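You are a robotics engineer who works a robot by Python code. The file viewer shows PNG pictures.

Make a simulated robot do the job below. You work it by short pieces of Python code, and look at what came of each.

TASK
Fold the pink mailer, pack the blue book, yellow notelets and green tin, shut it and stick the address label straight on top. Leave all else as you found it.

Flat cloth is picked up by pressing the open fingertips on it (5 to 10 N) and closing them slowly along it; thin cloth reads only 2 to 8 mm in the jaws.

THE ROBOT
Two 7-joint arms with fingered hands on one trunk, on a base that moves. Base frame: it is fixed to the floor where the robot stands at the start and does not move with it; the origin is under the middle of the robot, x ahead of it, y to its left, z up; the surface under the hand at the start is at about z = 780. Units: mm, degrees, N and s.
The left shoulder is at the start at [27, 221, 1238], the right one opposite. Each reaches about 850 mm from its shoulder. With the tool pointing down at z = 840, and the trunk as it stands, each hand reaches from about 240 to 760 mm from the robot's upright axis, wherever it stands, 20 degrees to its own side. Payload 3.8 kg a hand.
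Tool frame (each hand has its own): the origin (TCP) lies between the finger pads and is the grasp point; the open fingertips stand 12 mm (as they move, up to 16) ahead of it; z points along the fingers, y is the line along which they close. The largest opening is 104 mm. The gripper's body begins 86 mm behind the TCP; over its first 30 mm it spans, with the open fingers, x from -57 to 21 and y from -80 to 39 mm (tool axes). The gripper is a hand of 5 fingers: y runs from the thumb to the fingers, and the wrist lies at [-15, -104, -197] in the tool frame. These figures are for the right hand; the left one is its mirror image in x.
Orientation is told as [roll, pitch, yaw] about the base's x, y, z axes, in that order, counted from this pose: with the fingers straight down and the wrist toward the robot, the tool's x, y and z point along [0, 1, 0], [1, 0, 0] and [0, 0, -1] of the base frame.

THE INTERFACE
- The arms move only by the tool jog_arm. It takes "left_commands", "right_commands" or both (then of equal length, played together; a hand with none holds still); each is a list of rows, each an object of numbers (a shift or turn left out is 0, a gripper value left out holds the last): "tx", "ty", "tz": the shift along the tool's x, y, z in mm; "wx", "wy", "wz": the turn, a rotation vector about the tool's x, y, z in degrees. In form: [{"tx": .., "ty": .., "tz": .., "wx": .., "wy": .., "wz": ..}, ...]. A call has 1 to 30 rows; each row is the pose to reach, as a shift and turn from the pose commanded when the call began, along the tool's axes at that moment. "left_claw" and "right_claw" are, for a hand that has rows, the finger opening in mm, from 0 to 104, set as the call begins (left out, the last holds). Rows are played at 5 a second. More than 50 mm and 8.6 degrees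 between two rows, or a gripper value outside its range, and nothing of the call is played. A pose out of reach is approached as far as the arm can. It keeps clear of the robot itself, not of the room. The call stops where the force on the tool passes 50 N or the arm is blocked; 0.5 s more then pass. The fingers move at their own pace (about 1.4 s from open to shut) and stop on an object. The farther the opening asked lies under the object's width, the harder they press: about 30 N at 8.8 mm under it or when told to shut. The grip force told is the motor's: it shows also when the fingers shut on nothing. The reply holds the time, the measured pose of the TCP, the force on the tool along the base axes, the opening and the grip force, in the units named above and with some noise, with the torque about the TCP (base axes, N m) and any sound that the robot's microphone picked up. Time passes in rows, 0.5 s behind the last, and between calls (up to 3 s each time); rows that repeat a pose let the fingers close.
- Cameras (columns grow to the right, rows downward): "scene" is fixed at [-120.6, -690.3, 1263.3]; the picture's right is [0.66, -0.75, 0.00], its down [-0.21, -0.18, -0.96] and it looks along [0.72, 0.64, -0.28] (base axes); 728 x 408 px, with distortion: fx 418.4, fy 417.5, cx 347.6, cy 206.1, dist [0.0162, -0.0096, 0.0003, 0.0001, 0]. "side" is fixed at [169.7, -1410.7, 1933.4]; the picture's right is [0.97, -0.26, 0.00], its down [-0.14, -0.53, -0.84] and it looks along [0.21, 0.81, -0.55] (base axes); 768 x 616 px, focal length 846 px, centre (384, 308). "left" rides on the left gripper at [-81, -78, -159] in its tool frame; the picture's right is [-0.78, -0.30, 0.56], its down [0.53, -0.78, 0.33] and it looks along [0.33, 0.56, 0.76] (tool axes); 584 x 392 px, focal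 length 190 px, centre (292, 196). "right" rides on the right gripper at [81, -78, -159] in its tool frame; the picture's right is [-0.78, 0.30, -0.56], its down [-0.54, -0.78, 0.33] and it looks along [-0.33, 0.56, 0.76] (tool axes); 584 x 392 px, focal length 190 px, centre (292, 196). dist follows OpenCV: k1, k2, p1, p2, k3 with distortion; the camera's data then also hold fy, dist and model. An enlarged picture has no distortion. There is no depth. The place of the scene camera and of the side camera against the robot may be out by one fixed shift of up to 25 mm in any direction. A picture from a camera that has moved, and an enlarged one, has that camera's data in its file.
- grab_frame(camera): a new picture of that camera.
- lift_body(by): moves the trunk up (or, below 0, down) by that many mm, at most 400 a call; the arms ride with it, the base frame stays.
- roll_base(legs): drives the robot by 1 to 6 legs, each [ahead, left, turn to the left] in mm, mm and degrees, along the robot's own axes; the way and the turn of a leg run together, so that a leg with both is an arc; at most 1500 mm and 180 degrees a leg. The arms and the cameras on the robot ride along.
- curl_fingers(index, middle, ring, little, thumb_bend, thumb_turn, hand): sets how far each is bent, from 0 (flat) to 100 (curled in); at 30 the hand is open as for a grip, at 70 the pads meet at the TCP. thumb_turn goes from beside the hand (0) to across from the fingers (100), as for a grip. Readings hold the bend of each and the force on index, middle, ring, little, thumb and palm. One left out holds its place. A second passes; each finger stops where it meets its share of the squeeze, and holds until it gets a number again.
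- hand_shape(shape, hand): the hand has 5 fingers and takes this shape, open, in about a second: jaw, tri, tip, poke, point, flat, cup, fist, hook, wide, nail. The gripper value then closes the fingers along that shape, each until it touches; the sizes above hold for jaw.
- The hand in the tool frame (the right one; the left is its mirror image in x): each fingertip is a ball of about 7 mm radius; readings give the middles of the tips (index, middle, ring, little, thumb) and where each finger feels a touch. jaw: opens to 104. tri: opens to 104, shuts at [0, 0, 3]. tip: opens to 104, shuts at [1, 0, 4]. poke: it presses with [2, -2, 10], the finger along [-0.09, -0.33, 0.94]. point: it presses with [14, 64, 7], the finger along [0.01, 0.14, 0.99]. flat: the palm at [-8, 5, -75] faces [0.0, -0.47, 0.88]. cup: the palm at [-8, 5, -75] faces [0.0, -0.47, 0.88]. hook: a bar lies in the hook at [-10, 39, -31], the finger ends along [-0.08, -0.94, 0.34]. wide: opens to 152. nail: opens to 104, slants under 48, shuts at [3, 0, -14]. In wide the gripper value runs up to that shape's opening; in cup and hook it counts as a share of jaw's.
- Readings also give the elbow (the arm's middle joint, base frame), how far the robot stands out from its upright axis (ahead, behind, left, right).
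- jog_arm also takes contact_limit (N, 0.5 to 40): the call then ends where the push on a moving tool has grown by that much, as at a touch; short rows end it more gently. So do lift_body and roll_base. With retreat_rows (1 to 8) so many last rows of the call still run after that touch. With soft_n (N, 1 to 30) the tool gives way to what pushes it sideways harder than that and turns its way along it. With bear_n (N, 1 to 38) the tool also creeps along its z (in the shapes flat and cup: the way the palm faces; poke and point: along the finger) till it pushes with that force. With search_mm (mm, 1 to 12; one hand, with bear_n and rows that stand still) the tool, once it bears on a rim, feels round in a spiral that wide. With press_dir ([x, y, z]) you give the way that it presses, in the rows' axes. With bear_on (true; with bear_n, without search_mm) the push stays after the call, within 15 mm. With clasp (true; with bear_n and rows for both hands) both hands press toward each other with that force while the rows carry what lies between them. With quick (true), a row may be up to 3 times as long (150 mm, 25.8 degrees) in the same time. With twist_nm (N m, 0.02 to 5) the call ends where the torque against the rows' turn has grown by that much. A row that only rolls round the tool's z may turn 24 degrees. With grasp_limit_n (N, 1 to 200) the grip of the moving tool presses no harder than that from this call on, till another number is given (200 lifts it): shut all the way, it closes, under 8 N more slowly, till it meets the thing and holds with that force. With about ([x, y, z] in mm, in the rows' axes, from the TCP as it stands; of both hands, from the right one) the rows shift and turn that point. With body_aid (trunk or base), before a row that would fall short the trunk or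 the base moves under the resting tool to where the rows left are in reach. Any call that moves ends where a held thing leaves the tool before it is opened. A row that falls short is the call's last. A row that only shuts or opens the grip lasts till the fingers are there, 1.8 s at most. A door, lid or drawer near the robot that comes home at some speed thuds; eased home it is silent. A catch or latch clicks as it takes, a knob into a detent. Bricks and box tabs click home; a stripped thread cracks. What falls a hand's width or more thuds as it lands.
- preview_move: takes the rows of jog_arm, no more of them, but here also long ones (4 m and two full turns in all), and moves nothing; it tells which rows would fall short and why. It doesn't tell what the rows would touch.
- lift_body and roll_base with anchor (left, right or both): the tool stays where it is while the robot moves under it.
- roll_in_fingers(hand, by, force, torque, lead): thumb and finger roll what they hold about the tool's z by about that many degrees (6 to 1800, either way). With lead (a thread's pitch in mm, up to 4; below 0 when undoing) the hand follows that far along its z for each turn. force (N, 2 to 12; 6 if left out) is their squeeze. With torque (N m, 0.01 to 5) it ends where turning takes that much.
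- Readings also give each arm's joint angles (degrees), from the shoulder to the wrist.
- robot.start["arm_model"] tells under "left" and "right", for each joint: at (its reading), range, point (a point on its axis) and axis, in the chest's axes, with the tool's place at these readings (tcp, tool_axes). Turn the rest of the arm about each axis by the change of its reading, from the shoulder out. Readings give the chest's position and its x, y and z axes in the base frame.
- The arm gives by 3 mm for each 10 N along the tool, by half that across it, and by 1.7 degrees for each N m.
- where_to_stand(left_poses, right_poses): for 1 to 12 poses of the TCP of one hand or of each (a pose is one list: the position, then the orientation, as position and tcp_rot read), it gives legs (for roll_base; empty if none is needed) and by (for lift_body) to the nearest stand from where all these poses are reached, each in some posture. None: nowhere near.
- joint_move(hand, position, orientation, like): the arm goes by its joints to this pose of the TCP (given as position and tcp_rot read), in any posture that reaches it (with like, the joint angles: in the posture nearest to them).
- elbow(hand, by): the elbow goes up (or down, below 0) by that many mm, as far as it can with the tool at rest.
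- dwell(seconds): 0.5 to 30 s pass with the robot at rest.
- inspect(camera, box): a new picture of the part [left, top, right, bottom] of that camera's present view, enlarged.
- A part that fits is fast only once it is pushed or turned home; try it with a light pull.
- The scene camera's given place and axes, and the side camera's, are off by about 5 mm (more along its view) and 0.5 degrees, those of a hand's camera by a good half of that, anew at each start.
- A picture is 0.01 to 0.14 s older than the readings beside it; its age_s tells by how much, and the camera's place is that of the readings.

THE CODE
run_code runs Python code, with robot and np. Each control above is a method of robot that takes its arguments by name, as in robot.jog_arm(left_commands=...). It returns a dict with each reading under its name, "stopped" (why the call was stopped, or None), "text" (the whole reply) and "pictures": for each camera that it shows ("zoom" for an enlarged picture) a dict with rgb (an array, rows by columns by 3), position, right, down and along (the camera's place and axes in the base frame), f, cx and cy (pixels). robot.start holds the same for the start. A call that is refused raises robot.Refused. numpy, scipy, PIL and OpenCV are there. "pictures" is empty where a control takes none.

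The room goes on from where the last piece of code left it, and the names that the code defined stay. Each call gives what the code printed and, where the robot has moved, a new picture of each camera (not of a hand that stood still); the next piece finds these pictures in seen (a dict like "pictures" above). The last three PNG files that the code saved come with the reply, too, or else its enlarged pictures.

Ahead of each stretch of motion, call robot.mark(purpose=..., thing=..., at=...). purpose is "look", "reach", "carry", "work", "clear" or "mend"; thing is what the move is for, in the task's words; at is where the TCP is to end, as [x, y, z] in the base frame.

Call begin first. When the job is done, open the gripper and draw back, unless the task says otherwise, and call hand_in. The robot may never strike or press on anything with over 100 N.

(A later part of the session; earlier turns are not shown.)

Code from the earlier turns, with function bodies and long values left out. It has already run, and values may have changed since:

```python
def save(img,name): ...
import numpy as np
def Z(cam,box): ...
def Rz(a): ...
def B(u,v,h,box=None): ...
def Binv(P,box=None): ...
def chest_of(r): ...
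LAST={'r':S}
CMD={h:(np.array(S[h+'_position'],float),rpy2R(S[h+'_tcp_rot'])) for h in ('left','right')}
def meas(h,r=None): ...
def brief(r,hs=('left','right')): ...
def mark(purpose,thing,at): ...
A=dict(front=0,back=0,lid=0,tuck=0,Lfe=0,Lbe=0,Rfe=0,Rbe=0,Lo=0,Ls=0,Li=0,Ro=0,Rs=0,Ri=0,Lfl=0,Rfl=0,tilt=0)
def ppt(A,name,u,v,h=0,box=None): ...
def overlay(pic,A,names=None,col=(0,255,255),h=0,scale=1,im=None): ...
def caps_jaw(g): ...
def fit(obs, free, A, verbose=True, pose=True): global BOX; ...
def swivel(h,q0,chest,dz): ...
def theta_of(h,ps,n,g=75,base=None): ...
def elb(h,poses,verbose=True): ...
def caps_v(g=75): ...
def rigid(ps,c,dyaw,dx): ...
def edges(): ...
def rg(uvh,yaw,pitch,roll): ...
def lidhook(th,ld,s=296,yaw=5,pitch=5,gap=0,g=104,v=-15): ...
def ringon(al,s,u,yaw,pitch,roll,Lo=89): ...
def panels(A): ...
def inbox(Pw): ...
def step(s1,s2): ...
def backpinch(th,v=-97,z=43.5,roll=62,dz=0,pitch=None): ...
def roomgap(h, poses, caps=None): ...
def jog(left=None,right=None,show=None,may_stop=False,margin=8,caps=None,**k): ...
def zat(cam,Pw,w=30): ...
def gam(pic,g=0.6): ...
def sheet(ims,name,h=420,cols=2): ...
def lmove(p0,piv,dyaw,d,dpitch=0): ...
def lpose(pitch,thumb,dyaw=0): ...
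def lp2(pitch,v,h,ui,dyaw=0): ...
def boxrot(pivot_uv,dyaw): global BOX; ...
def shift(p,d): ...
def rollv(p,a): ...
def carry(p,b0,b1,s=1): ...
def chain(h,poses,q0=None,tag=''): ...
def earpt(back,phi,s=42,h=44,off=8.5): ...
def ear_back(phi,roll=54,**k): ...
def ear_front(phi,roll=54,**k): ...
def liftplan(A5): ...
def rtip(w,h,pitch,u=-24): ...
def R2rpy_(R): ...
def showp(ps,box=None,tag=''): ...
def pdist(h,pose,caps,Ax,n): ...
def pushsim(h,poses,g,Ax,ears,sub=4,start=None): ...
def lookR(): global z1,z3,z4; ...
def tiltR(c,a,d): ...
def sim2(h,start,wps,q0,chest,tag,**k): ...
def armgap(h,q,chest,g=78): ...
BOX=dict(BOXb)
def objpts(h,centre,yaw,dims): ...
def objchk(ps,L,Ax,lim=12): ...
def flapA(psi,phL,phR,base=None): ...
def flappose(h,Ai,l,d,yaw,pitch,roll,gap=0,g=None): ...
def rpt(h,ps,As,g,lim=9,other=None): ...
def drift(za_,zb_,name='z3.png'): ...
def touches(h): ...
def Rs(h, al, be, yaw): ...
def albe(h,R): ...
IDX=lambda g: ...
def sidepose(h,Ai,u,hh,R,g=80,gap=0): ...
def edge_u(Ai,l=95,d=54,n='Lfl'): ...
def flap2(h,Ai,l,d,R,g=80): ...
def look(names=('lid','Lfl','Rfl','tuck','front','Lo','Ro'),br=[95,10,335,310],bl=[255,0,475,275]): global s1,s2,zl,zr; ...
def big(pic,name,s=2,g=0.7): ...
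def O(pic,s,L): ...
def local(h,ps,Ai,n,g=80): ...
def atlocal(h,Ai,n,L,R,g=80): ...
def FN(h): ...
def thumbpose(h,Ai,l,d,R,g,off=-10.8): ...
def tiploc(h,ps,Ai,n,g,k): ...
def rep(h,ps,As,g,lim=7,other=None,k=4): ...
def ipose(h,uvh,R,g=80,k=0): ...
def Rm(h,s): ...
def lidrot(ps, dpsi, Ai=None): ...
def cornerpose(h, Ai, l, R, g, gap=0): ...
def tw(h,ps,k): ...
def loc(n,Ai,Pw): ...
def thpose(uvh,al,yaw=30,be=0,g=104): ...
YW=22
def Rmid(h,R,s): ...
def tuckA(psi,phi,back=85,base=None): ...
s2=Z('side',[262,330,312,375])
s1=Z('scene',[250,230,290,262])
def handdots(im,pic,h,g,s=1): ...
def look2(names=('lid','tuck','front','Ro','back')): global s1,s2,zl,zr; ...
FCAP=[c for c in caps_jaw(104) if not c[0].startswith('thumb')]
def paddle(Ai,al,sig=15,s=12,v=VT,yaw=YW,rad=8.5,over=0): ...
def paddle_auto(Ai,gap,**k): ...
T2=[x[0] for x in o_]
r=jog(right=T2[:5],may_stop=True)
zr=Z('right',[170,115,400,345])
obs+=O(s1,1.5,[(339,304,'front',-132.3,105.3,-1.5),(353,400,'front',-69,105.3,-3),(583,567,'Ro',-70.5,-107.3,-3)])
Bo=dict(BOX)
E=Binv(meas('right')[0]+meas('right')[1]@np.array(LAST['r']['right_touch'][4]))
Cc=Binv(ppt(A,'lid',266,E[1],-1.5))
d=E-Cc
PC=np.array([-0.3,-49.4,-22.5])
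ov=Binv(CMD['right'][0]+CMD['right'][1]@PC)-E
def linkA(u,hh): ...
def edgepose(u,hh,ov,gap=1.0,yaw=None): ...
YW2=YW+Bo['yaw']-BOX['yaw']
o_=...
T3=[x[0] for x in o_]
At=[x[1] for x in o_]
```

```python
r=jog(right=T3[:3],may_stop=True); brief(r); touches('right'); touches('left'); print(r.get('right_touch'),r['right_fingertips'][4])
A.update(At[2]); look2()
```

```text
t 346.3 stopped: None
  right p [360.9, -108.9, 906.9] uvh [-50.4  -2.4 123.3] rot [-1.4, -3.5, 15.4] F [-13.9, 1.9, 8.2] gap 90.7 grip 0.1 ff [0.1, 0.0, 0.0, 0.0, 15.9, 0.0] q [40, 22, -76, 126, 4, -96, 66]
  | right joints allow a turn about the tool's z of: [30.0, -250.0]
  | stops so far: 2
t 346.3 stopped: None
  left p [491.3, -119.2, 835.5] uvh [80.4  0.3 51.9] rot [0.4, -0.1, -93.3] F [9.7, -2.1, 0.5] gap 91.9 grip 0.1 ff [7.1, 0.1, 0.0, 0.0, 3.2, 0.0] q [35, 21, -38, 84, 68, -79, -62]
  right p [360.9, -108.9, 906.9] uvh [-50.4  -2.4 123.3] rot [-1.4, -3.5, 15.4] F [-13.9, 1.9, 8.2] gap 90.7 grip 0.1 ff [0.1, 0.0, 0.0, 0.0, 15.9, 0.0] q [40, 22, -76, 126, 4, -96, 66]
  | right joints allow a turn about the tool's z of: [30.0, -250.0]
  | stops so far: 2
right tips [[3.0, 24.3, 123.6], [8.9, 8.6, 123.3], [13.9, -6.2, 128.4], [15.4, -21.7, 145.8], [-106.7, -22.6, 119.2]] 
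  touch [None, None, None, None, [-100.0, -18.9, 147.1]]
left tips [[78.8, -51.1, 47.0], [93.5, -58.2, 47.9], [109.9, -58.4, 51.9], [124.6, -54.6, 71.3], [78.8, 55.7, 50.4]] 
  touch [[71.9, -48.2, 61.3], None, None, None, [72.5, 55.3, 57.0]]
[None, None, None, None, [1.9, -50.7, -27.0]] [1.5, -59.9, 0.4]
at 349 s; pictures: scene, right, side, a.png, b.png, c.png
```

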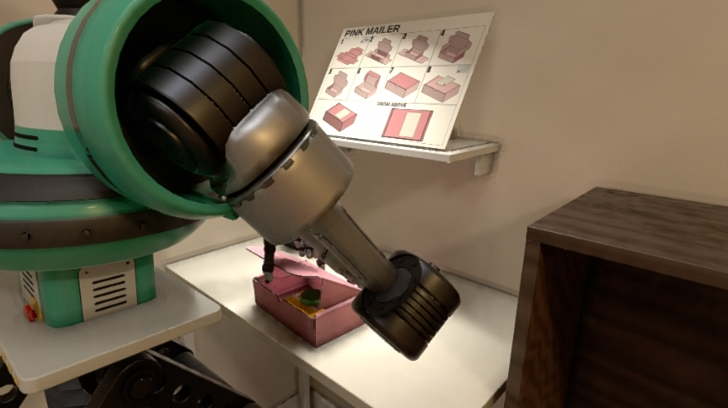

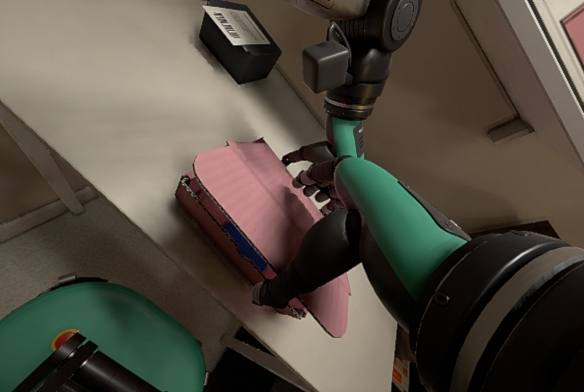

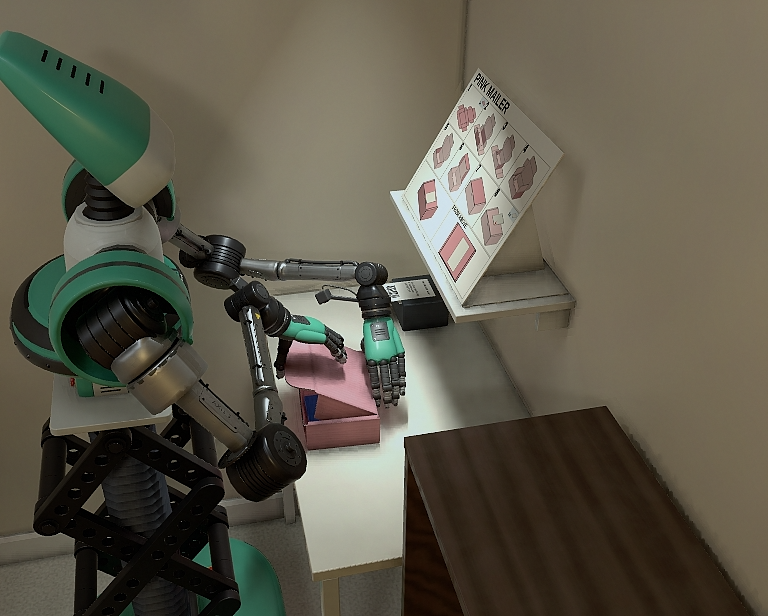

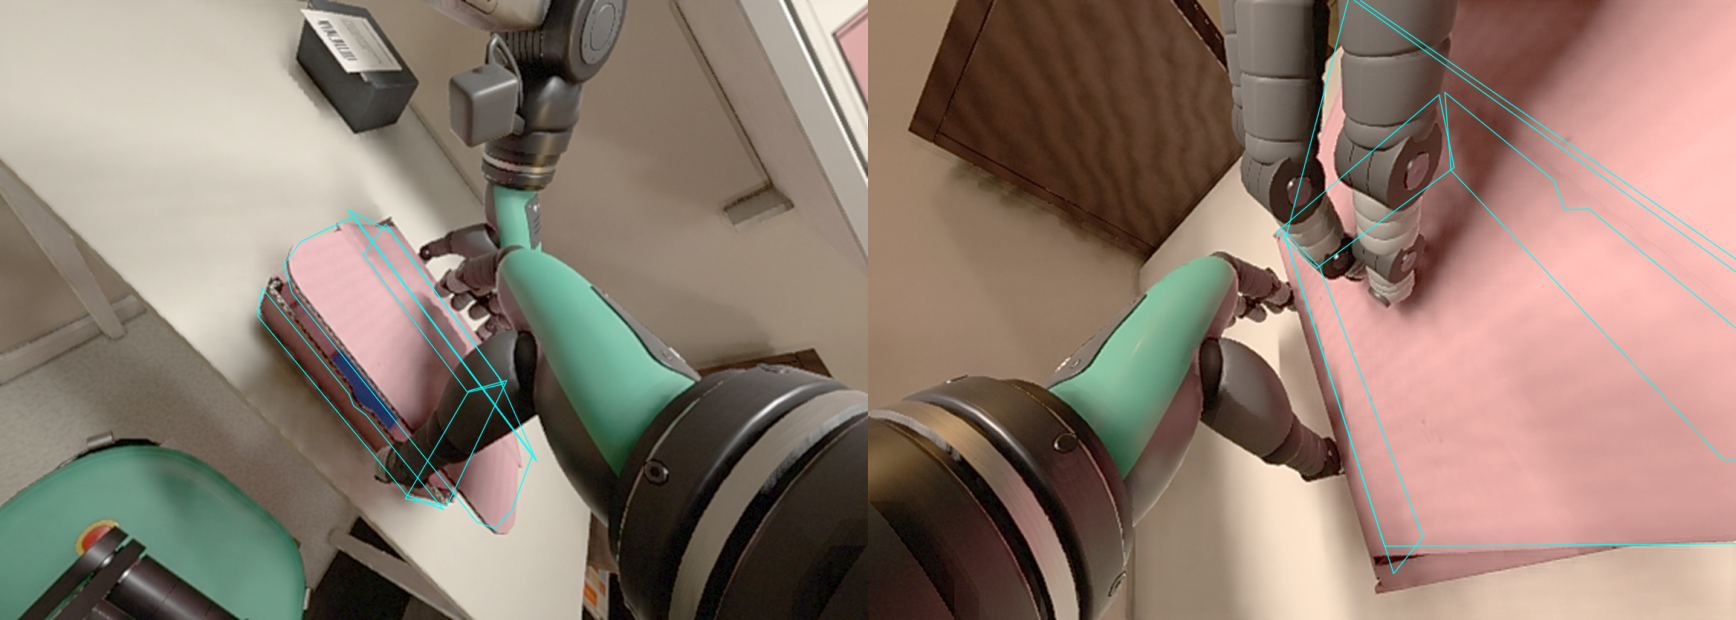

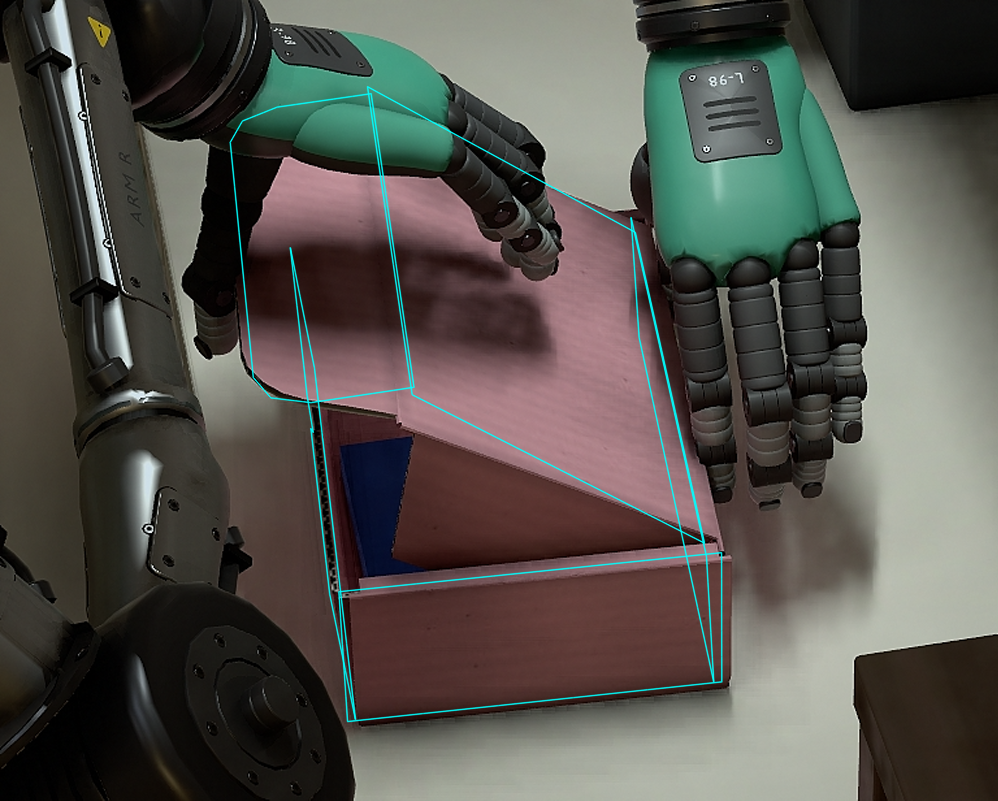

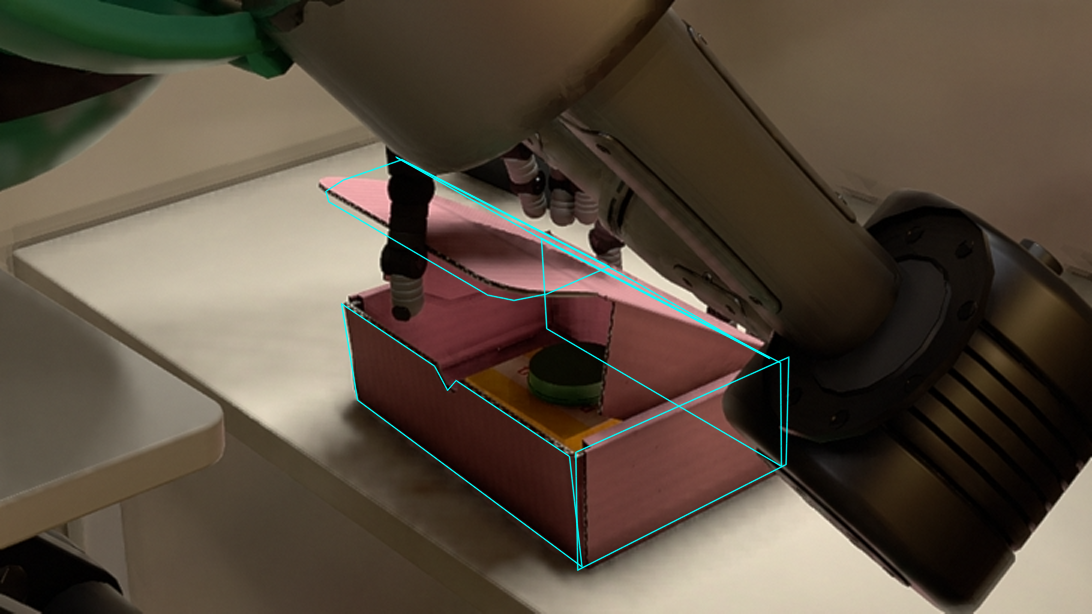

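```python
PC=np.array([1.0,-50.3,-25.5])
print(Binv(CMD['right'][0]+CMD['right'][1]@PC).round(1))
def ep(u,hh,al,yaw=None,v=-20.5):
    R=Rs('right',al,0,yaw or YW2); return (B(u,v,hh)-R@PC,R)
T4=[ep(-92,137,4),ep(-91.5,131,4.3),ep(-91,127,4.6)]
rep('right',T4,[linkA(-94,137)[0],linkA(-94,132)[0],linkA(-93,128)[0]],104,8)
r=jog(right=T4,may_stop=True); brief(r); touches('right'); touches('left'); print(r.get('right_touch'),r['right_fingertips'][4])
A.update(linkA(-93,128)[0]); look2()
```

```text
[-97.  -19.6 143.1]
0 th [-99. -25. 108.] ix [ 10.  23. 115.] {'thumb1|tuck': -10.0, 'indextip|lid': -2.2, 'middletip|lid': 1.7, 'index2|lid': 2.3}
1 th [-98. -25. 102.] ix [ 11.  23. 109.] {'thumb1|tuck': -10.0, 'indextip|lid': -5.5, 'middletip|lid': -1.6, 'index2|lid': -0.9, 'ringtip|lid': 6.1, 'middle2|lid': 6.4}
2 th [-97. -25.  98.] ix [ 11.  23. 106.] {'thumb1|tuck': -10.0, 'indextip|lid': -7.0, 'middletip|lid': -3.8, 'index2|lid': -3.2, 'ringtip|lid': 3.8, 'middle2|lid': 4.0}
t 351.7 stopped: None
  right p [372.6, -108.5, 893.6] uvh [-38.8  -0.9 110. ] rot [-1.4, -5.6, 14.8] F [-8.8, 1.1, 10.7] gap 91.3 grip 0.0 ff [5.0, 1.8, 0.1, 0.0, 10.1, 0.0] q [39, 23, -77, 125, 0, -92, 67]
  | right joints allow a turn about the tool's z of: [50.0, -250.0]
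  | stops so far: 2
t 351.7 stopped: None
  left p [493.0, -117.9, 836.7] uvh [82.   1.8 53.1] rot [0.4, -0.3, -93.1] F [10.9, -2.4, 0.5] gap 91.1 grip 0.0 ff [9.4, 0.0, 0.1, 0.0, 2.9, 0.0] q [35, 21, -38, 84, 68, -79, -62]
  right p [372.6, -108.5, 893.6] uvh [-38.8  -0.9 110. ] rot [-1.4, -5.6, 14.8] F [-8.8, 1.1, 10.7] gap 91.3 grip 0.0 ff [5.0, 1.8, 0.1, 0.0, 10.1, 0.0] q [39, 23, -77, 125, 0, -92, 67]
  | right joints allow a turn about the tool's z of: [50.0, -250.0]
  | stops so far: 2
right tips [[17.9, 26.3, 114.2], [21.5, 9.9, 112.7], [25.2, -5.4, 117.3], [26.0, -21.1, 134.5], [-93.1, -19.6, 102.9]] 
  touch [[14.4, 25.8, 110.6], [17.4, 10.4, 108.9], None, None, [-87.7, -17.4, 132.9]]
left tips [[78.3, -48.8, 48.3], [95.3, -56.7, 49.3], [111.7, -56.8, 53.3], [126.4, -53.0, 72.7], [80.8, 57.0, 51.3]] 
  touch [[73.0, -47.9, 55.9], None, None, None, [73.3, 58.2, 58.1]]
[[6.5, 58.9, 5.0], [-9.0, 56.2, 6.8], None, None, [1.0, -49.1, -27.9]] [1.5, -57.9, 1.4]
at 354 s; pictures: scene, right, side, a.png, b.png, c.png
```

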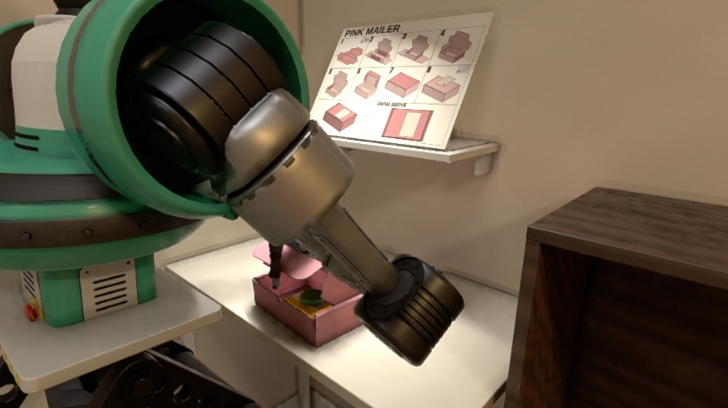

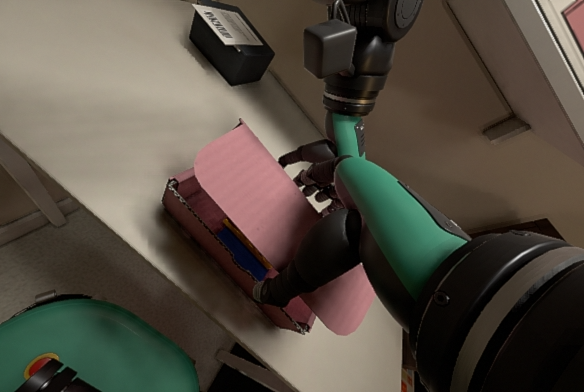

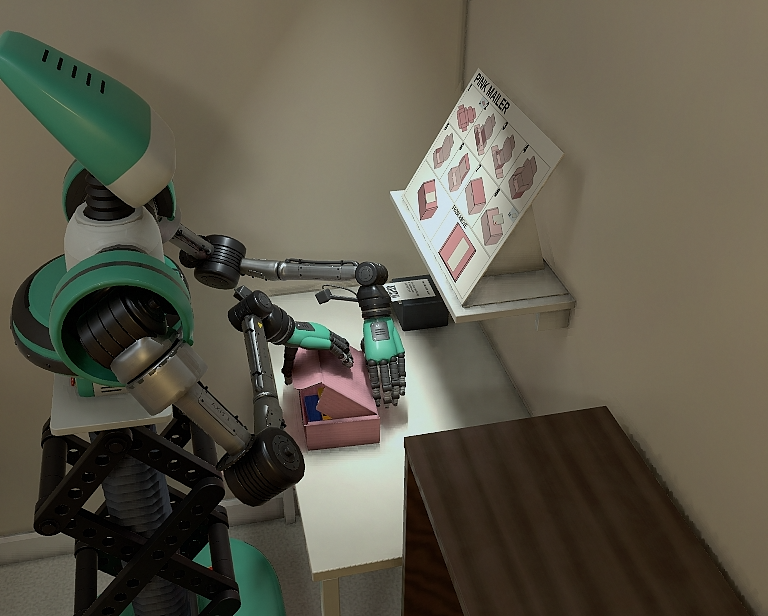

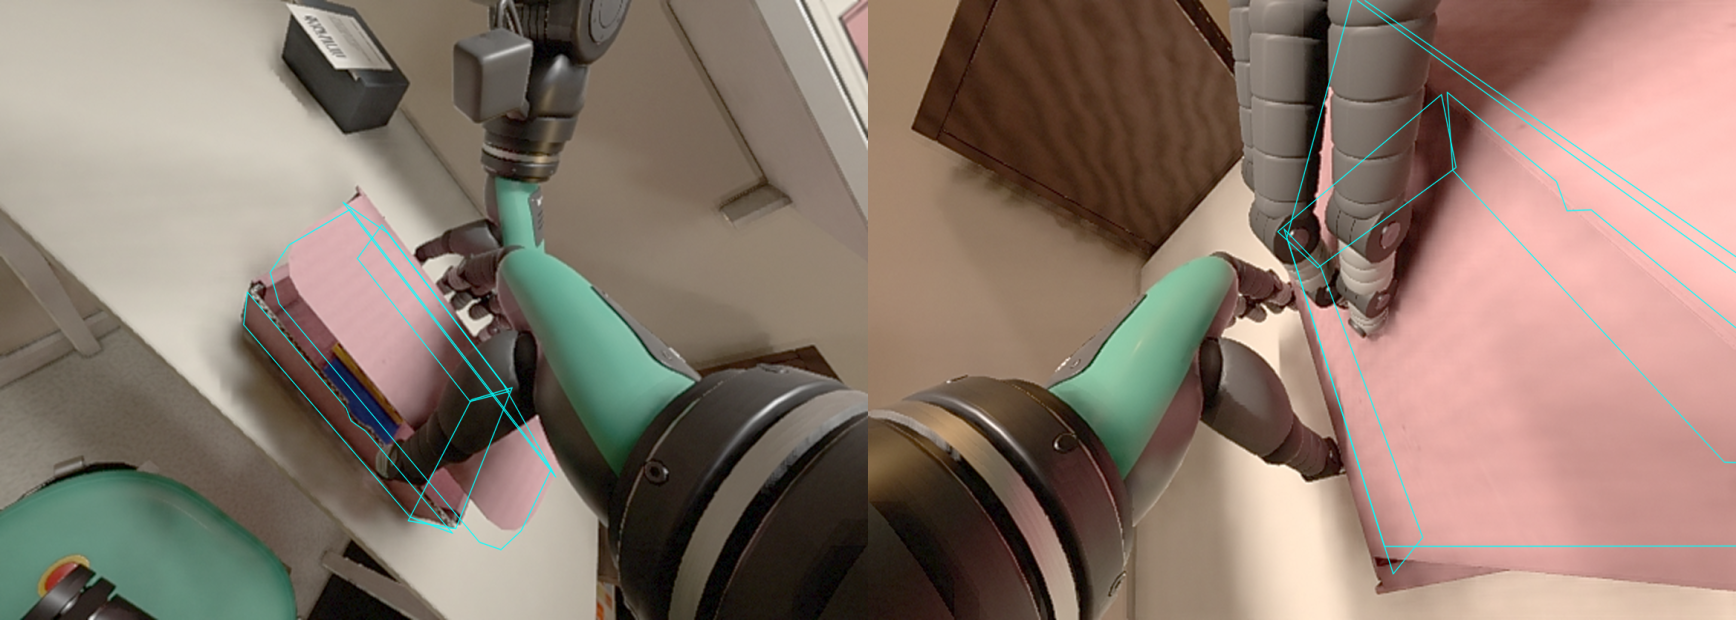

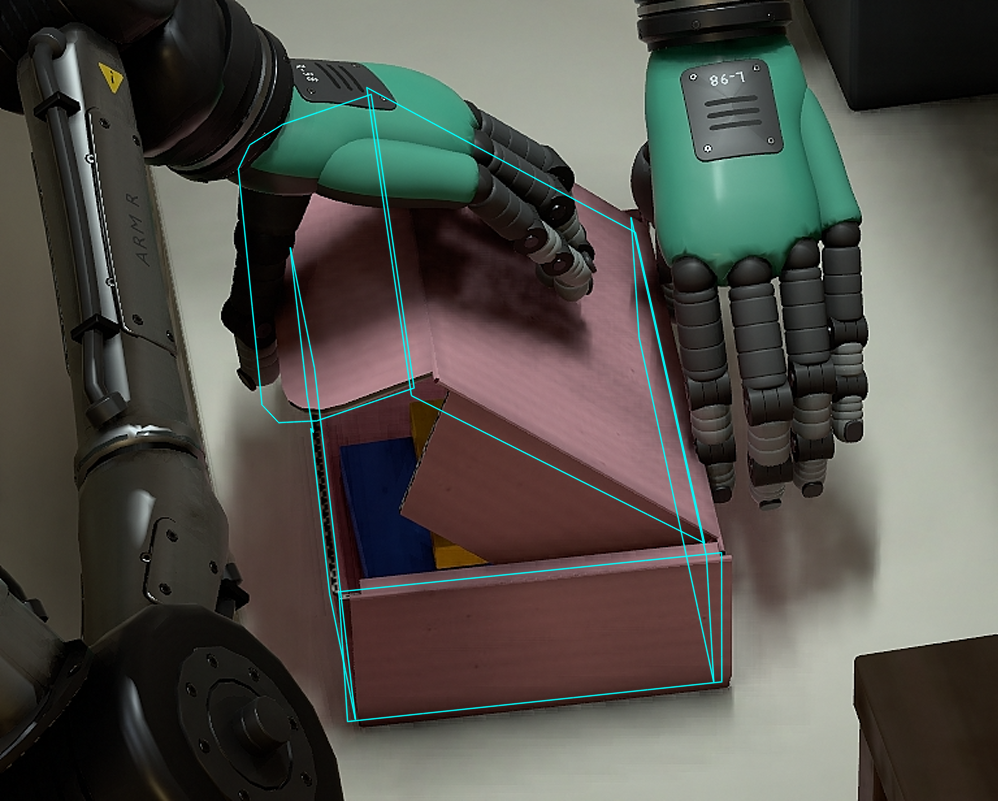

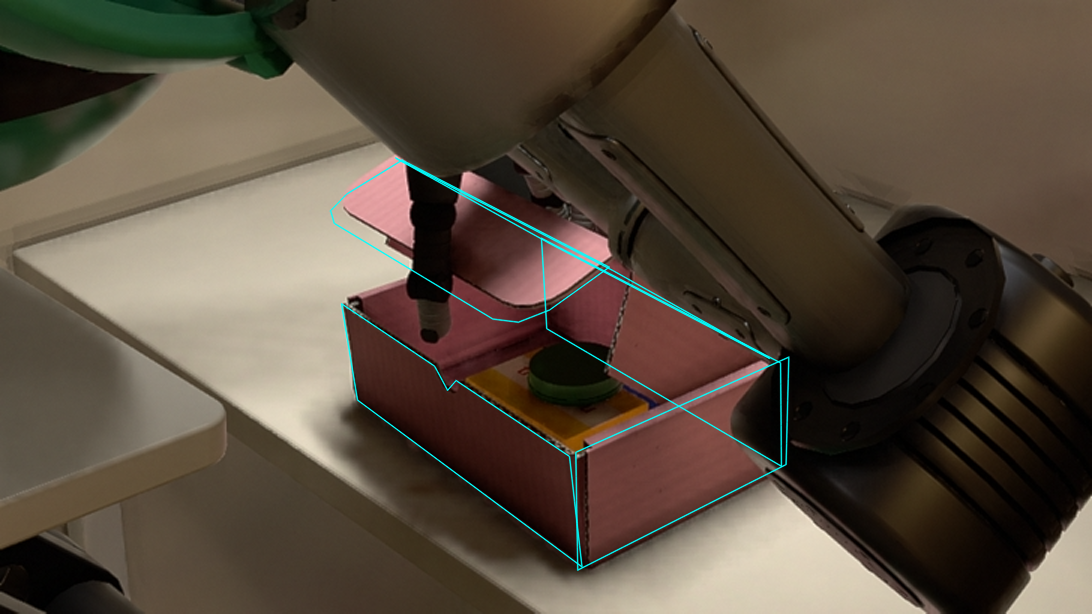

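```python
obs=O(s2,1.3,[(729,685,'Ro',70.5,-107.3,-3),(731,557,'Ro',70.5,-171.5,-3),(333,593,'front',-132.3,-105.3,-1.5),(437,374,'lid',266,-96.5,-3),(400,512,'Rfl',241,-150.5,-1.5),(718,541,'lid',131.7,-96.5,-1.5)])
obs+=O(s1,1.5,[(343,302,'front',-132.3,105.3,-1.5),(358,398,'front',-69,105.3,-3),(587,565,'Ro',-70.5,-107.3,-3)])
Bo=dict(BOX); fit(obs,['lid','back'],A); print('psi',180-A['lid']-A['back']); YW2+=Bo['yaw']-BOX['yaw']
touches('right'); touches('left')
PC=np.array([1.0,-49.1,-27.9]); print(Binv(CMD['right'][0]+CMD['right'][1]@PC).round(1),Binv(ppt(A,'lid',131.7,0,-1.5)).round(1))
LM=('left',meas('left'),caps_jaw(100))
for u,hh,al in [(-87,127,7.5),(-83,120,10),(-78,114.5,12)]:
    a,psi,phi=linkA(u,hh); print(round(psi,1),round(phi,1)); rep('right',[ep(u+1.5,hh-2,al)],[a],104,8,other=[LM])
```

```text
c [ 414.8 -111.3] yaw -5.95 {'lid': np.float64(48.1), 'back': np.float64(91.1)} err [0.6 0.3 0.4 0.9 1.  1.  0.6 0.6 2.2]
psi 40.83059668539161
right tips [[14.3, 25.8, 114.2], [18.0, 9.4, 112.7], [21.8, -5.8, 117.3], [22.6, -21.6, 134.5], [-96.5, -20.6, 102.9]] 
  touch [[10.8, 25.3, 110.6], [13.9, 9.9, 108.9], None, None, [-91.1, -18.3, 132.9]]
left tips [[75.0, -49.0, 48.3], [92.0, -56.9, 49.3], [108.4, -56.9, 53.3], [123.1, -53.0, 72.7], [77.1, 56.7, 51.3]] 
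  touch [[69.7, -48.1, 55.9], None, None, None, [69.5, 57.9, 58.1]]
[-89.6 -18.3 129.6] [67.8 -0.  61.2]
40.3 62.3
0 th [-91. -25.  93.] ix [ 17.  23. 106.] {'thumb1|tuck': -10.0, 'indextip|lid': -7.0, 'index2|lid': -3.5, 'middletip|lid': -2.8, 'middle2|lid': 4.4, 'ringtip|lid': 5.1}
40.6 70.9
0 th [-86. -25.  86.] ix [ 21.  24. 104.] {'thumb1|tuck': -10.0, 'indextip|lid': -6.4, 'index2|lid': -3.1, 'middletip|lid': -1.8, 'middle2|lid': 5.0, 'ringtip|lid': 6.2}
41.0 79.1
0 th [-80. -25.  80.] ix [ 27.  24. 102.] {'thumb1|tuck': -10.0, 'indextip|lid': -4.8, 'index2|lid': -2.0, 'middletip|lid': -0.0, 'middle2|lid': 6.4, 'index1|lid': 6.9}
at 354 s; pictures: none, as the robot has not moved
```

```python
T5=[ep(-85.5,125.5,9.5),ep(-81.5,119,12.5),ep(-77,114,14)]
rep('right',T5,[linkA(-87,127)[0],linkA(-83,120)[0],linkA(-78,114.5)[0]],104,8,other=[LM]*3)
r=jog(right=T5,may_stop=True); brief(r); touches('right'); touches('left'); print(r.get('right_touch'),r['right_fingertips'][4])
A.update(linkA(-78,114.5)[0]); look2()
```

```text
0 th [-90. -25.  93.] ix [ 17.  24. 110.] {'thumb1|tuck': -10.0, 'indextip|lid': -3.7, 'index2|lid': -0.4, 'middletip|lid': 0.8, 'middle2|lid': 7.7, 'littletip|OTHER palm': 22.2}
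1 th [-84. -25.  87.] ix [ 22.  24. 109.] {'thumb1|tuck': -10.0, 'indextip|lid': -2.0, 'index2|lid': 0.8, 'middletip|lid': 2.9, 'littletip|OTHER palm': 18.9}
2 th [-79. -25.  82.] ix [ 26.  24. 107.] {'thumb1|tuck': -9.7, 'indextip|lid': -1.2, 'index2|lid': 1.2, 'middletip|lid': 3.8, 'littletip|OTHER palm': 15.0}
t 357.2 stopped: None
  right p [388.6, -112.2, 883.8] uvh [-25.9  -3.6 100.2] rot [-5.1, -13.4, 16.6] F [-3.1, 1.9, 8.1] gap 90.7 grip 0.0 ff [8.8, 0.0, 0.0, 0.0, 6.3, 0.0] q [40, 24, -83, 123, -9, -89, 69]
  | right joints allow a turn about the tool's z of: [70.0, -260.0]
  | stops so far: 2
t 357.2 stopped: None
  left p [490.8, -118.9, 835.6] uvh [76.4  0.3 52. ] rot [0.4, -0.2, -93.2] F [7.8, -0.8, 1.9] gap 90.8 grip 0.1 ff [7.1, 0.0, 0.1, 0.0, 1.6, 0.0] q [35, 21, -38, 84, 68, -79, -62]
  right p [388.6, -112.2, 883.8] uvh [-25.9  -3.6 100.2] rot [-5.1, -13.4, 16.6] F [-3.1, 1.9, 8.1] gap 90.7 grip 0.0 ff [8.8, 0.0, 0.0, 0.0, 6.3, 0.0] q [40, 24, -83, 123, -9, -89, 69]
  | right joints allow a turn about the tool's z of: [70.0, -260.0]
  | stops so far: 2
right tips [[22.3, 22.5, 108.5], [33.0, 7.7, 111.1], [36.4, -6.4, 117.0], [34.9, -22.0, 134.3], [-77.2, -23.7, 86.2]] 
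  touch [[19.5, 21.5, 105.8], None, None, None, [-76.7, -21.8, 115.2]]
left tips [[72.9, -50.2, 47.1], [89.9, -58.1, 48.1], [106.3, -58.2, 52.1], [121.0, -54.3, 71.5], [72.6, 55.1, 49.8]] 
  touch [[66.0, -50.6, 53.9], None, None, None, [66.3, 55.9, 55.3]]
[[6.3, 51.5, 6.0], None, None, None, [0.3, -48.9, -27.2]] [1.2, -56.8, 0.8]
at 360 s; pictures: scene, right, side, a.png, b.png, c.png
```

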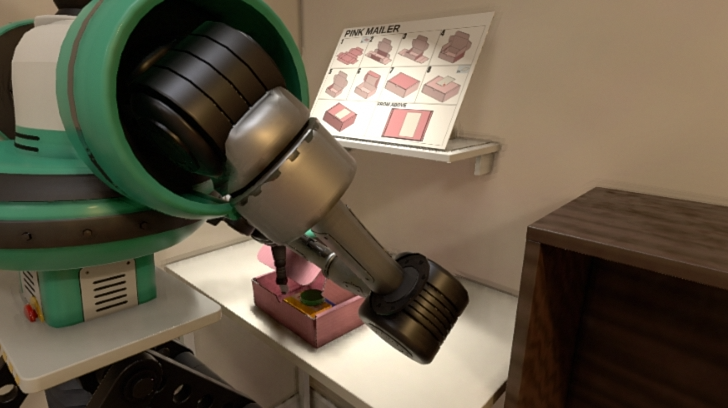

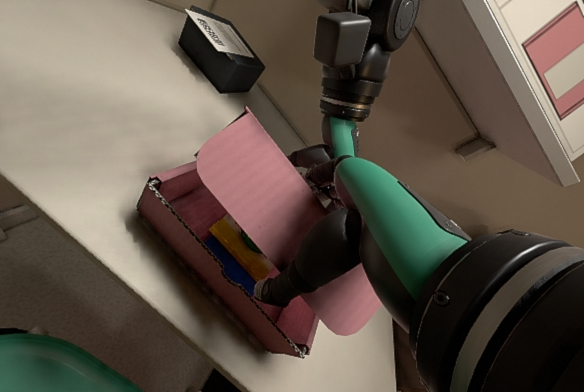

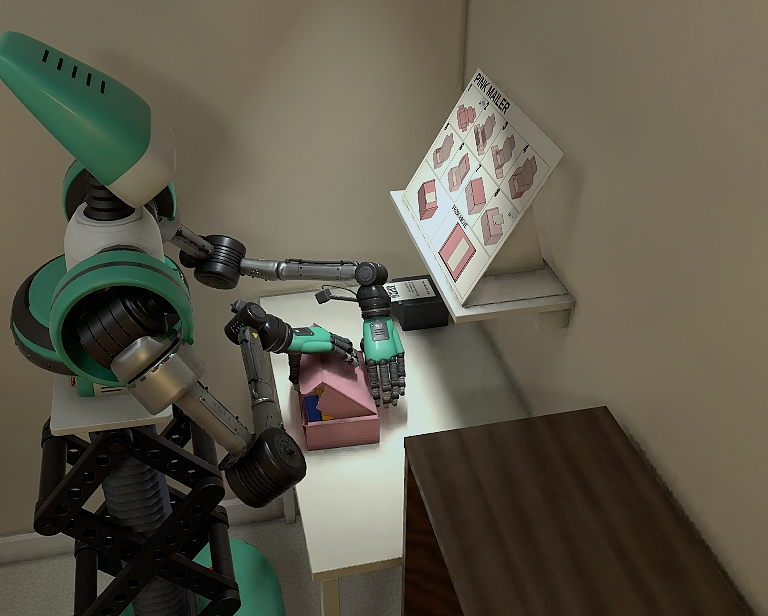

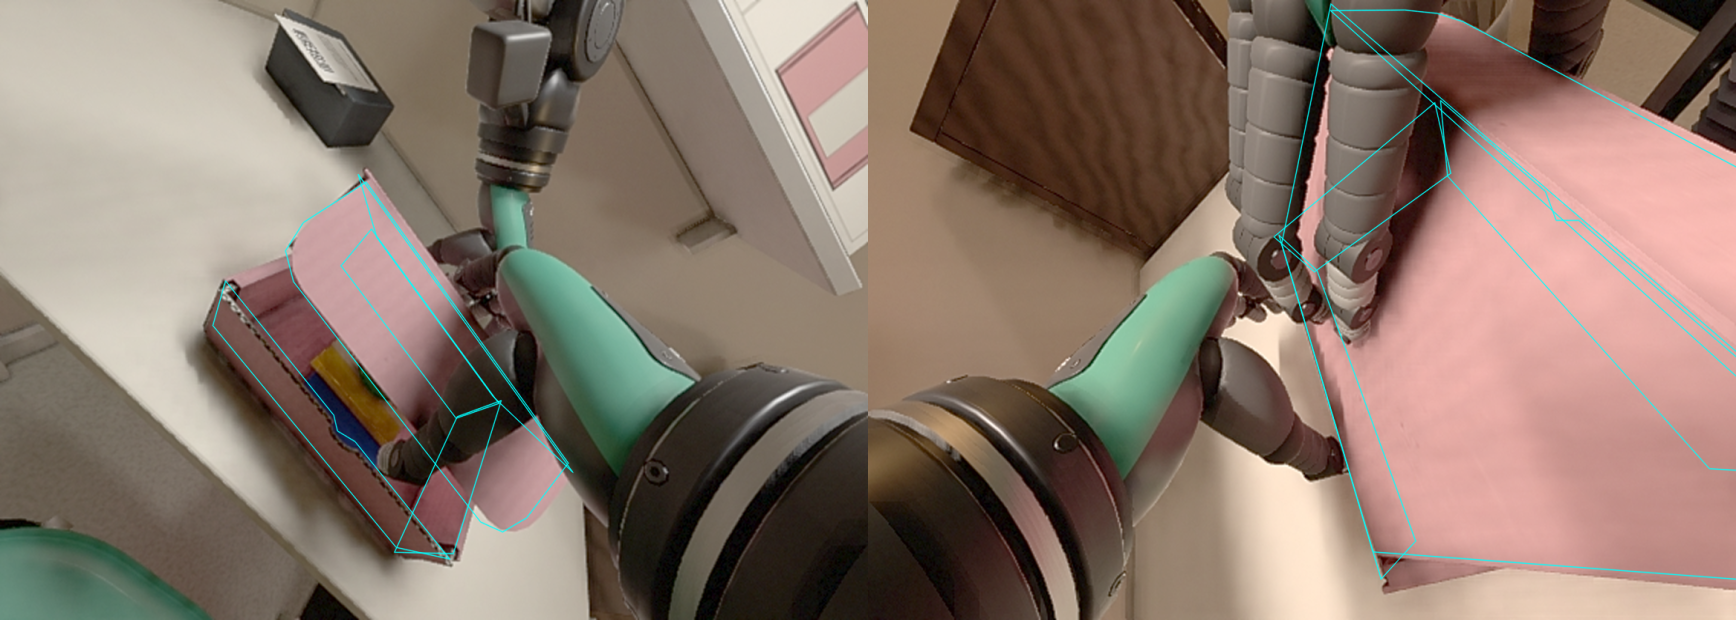

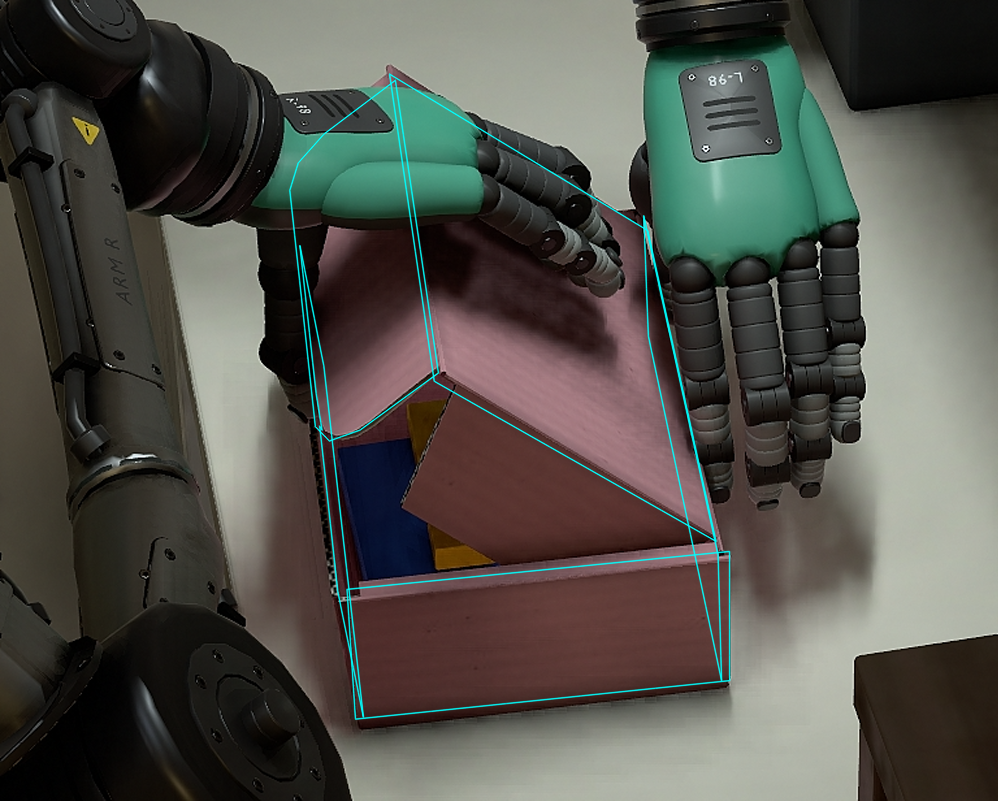

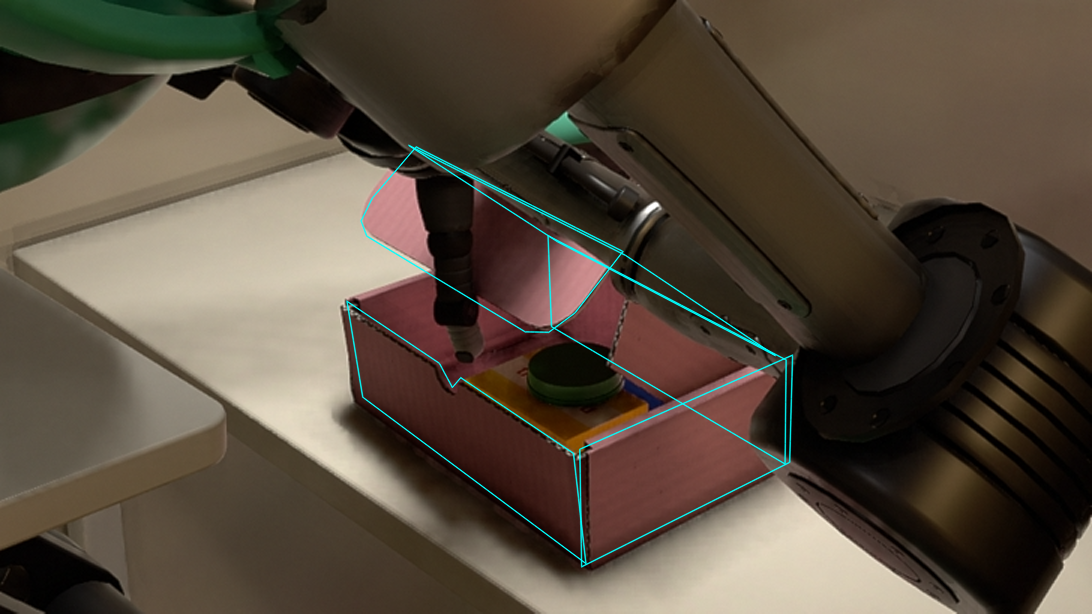

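```python
ch=chest_of(LAST['r'])
seq=[(-79,122,12.5),(-84,135,9),(-85,150,5),(-81,166,2),(-78,180,0),(-82,190,-1)]
T6=[ep(u,hh,al) for u,hh,al in seq]
Af=tuckA(54,39,86)
As_=[linkA(u,hh)[0] for u,hh,al in seq[:4]]+[Af,Af]
for u,hh,al in seq[:5]: print(np.round(linkA(u,hh)[1:],1))
LM=('left',CMD['left'],caps_jaw(104))
rep('right',T6,As_,104,8,other=[LM]*6); chain('right',T6); print(roomgap('right',T6))
```

```text
[42.6 74.7]
[43.  61.4]
[44.1 48.8]
[46.3 38.4]
[45.4 21.3]
0 th [-82. -25.  90.] ix [ 24.  24. 112.] {'thumb1|tuck': -8.7, 'indextip|lid': -0.4, 'index2|lid': 2.1, 'middletip|lid': 4.6, 'littletip|OTHER palm': 12.2}
1 th [-89. -25. 103.] ix [ 19.  24. 119.] {'thumb1|tuck': -8.7, 'indextip|lid': 0.2, 'index2|lid': 3.2, 'middletip|lid': 4.9, 'littletip|OTHER palm': 17.3}
2 th [-92. -25. 118.] ix [ 16.  23. 127.] {'thumb1|tuck': -8.6, 'indextip|lid': 2.9, 'index2|lid': 6.4, 'middletip|lid': 7.4, 'ringtip|OTHER palm': 19.3}
3 th [-90. -25. 135.] ix [ 19.  23. 138.] {'thumb1|tuck': -8.6, 'ringtip|OTHER palm': 15.6}
4 th [-88. -25. 149.] ix [ 21.  23. 148.] {'indextip|lid': 0.3, 'index2|lid': 3.0, 'middletip|lid': 5.1, 'thumb1|tuck': 7.3, 'ringtip|OTHER palm': 14.6}
5 th [-92. -25. 159.] ix [ 16.  23. 156.] {'indextip|lid': 1.5, 'index2|lid': 4.3, 'middletip|lid': 6.2, 'ringtip|OTHER palm': 21.2}
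 6 elbow [ 234. -476. 1015.] [ 253. -459. 1025.] q [  43.   20.  -69.  127.   15. -100.   62.] margin [106.  43.  65.  17. 149.  15. 104.] err 0.0 maxstep 6.0
{'cab': (113.8, 'elbow', 5), 'shelf': (170.2, 'little1', 5), 'wallL': (406.2, 'cam', 0), 'wallB': (328.0, 'ringtip', 0), 'disp': (248.7, 'indextip', 0), 'table': (168.3, 'elbow', 0)}
at 360 s; pictures: none, as the robot has not moved
```

```python
mark('work','pink mailer (tuck flap)',T6[-1][0])
r=jog(right=T6,may_stop=True); brief(r); touches('right'); touches('left'); print(r.get('right_touch'),r['right_fingertips'][4])
A.update(Af); look2(('lid','tuck','front','Ro','Rfl'))
```

```text
t 362.3 stopped: None
  right p [378.7, -115.1, 943.4] uvh [-35.5  -7.5 159.8] rot [0.1, 1.8, 15.4] F [0.3, 0.4, 0.6] gap 96.0 grip 0.1 ff [0.0, 0.0, 0.0, 0.0, 0.0, 0.0] q [44, 21, -68, 126, 16, -100, 62]
  | right joints allow a turn about the tool's z of: [20.0, -240.0]
  | stops so far: 2
t 362.3 stopped: None
  left p [488.2, -117.8, 834.2] uvh [73.7  1.2 50.6] rot [0.1, 0.0, -93.7] F [-0.8, -0.2, -0.4] gap 101.2 grip 0.1 ff [0.0, 0.0, 0.1, 0.0, 0.0, 0.1] q [35, 22, -39, 84, 68, -80, -62]
  right p [378.7, -115.1, 943.4] uvh [-35.5  -7.5 159.8] rot [0.1, 1.8, 15.4] F [0.3, 0.4, 0.6] gap 96.0 grip 0.1 ff [0.0, 0.0, 0.0, 0.0, 0.0, 0.0] q [44, 21, -68, 126, 16, -100, 62]
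  | right joints allow a turn about the tool's z of: [20.0, -240.0]
  | stops so far: 2
right tips [[12.6, 18.9, 153.9], [24.3, 3.2, 153.8], [29.0, -11.0, 158.8], [32.2, -26.3, 176.1], [-87.9, -29.5, 159.1]] 
  touch []
left tips [[70.5, -56.0, 47.6], [86.6, -57.4, 46.4], [103.0, -57.6, 50.3], [117.9, -54.0, 69.7], [71.2, 61.0, 48.2]] 
  touch []
None [-1.4, -56.8, 2.5]
at 362 s; pictures: scene, right, left, side, a.png, b.png, c.png
```

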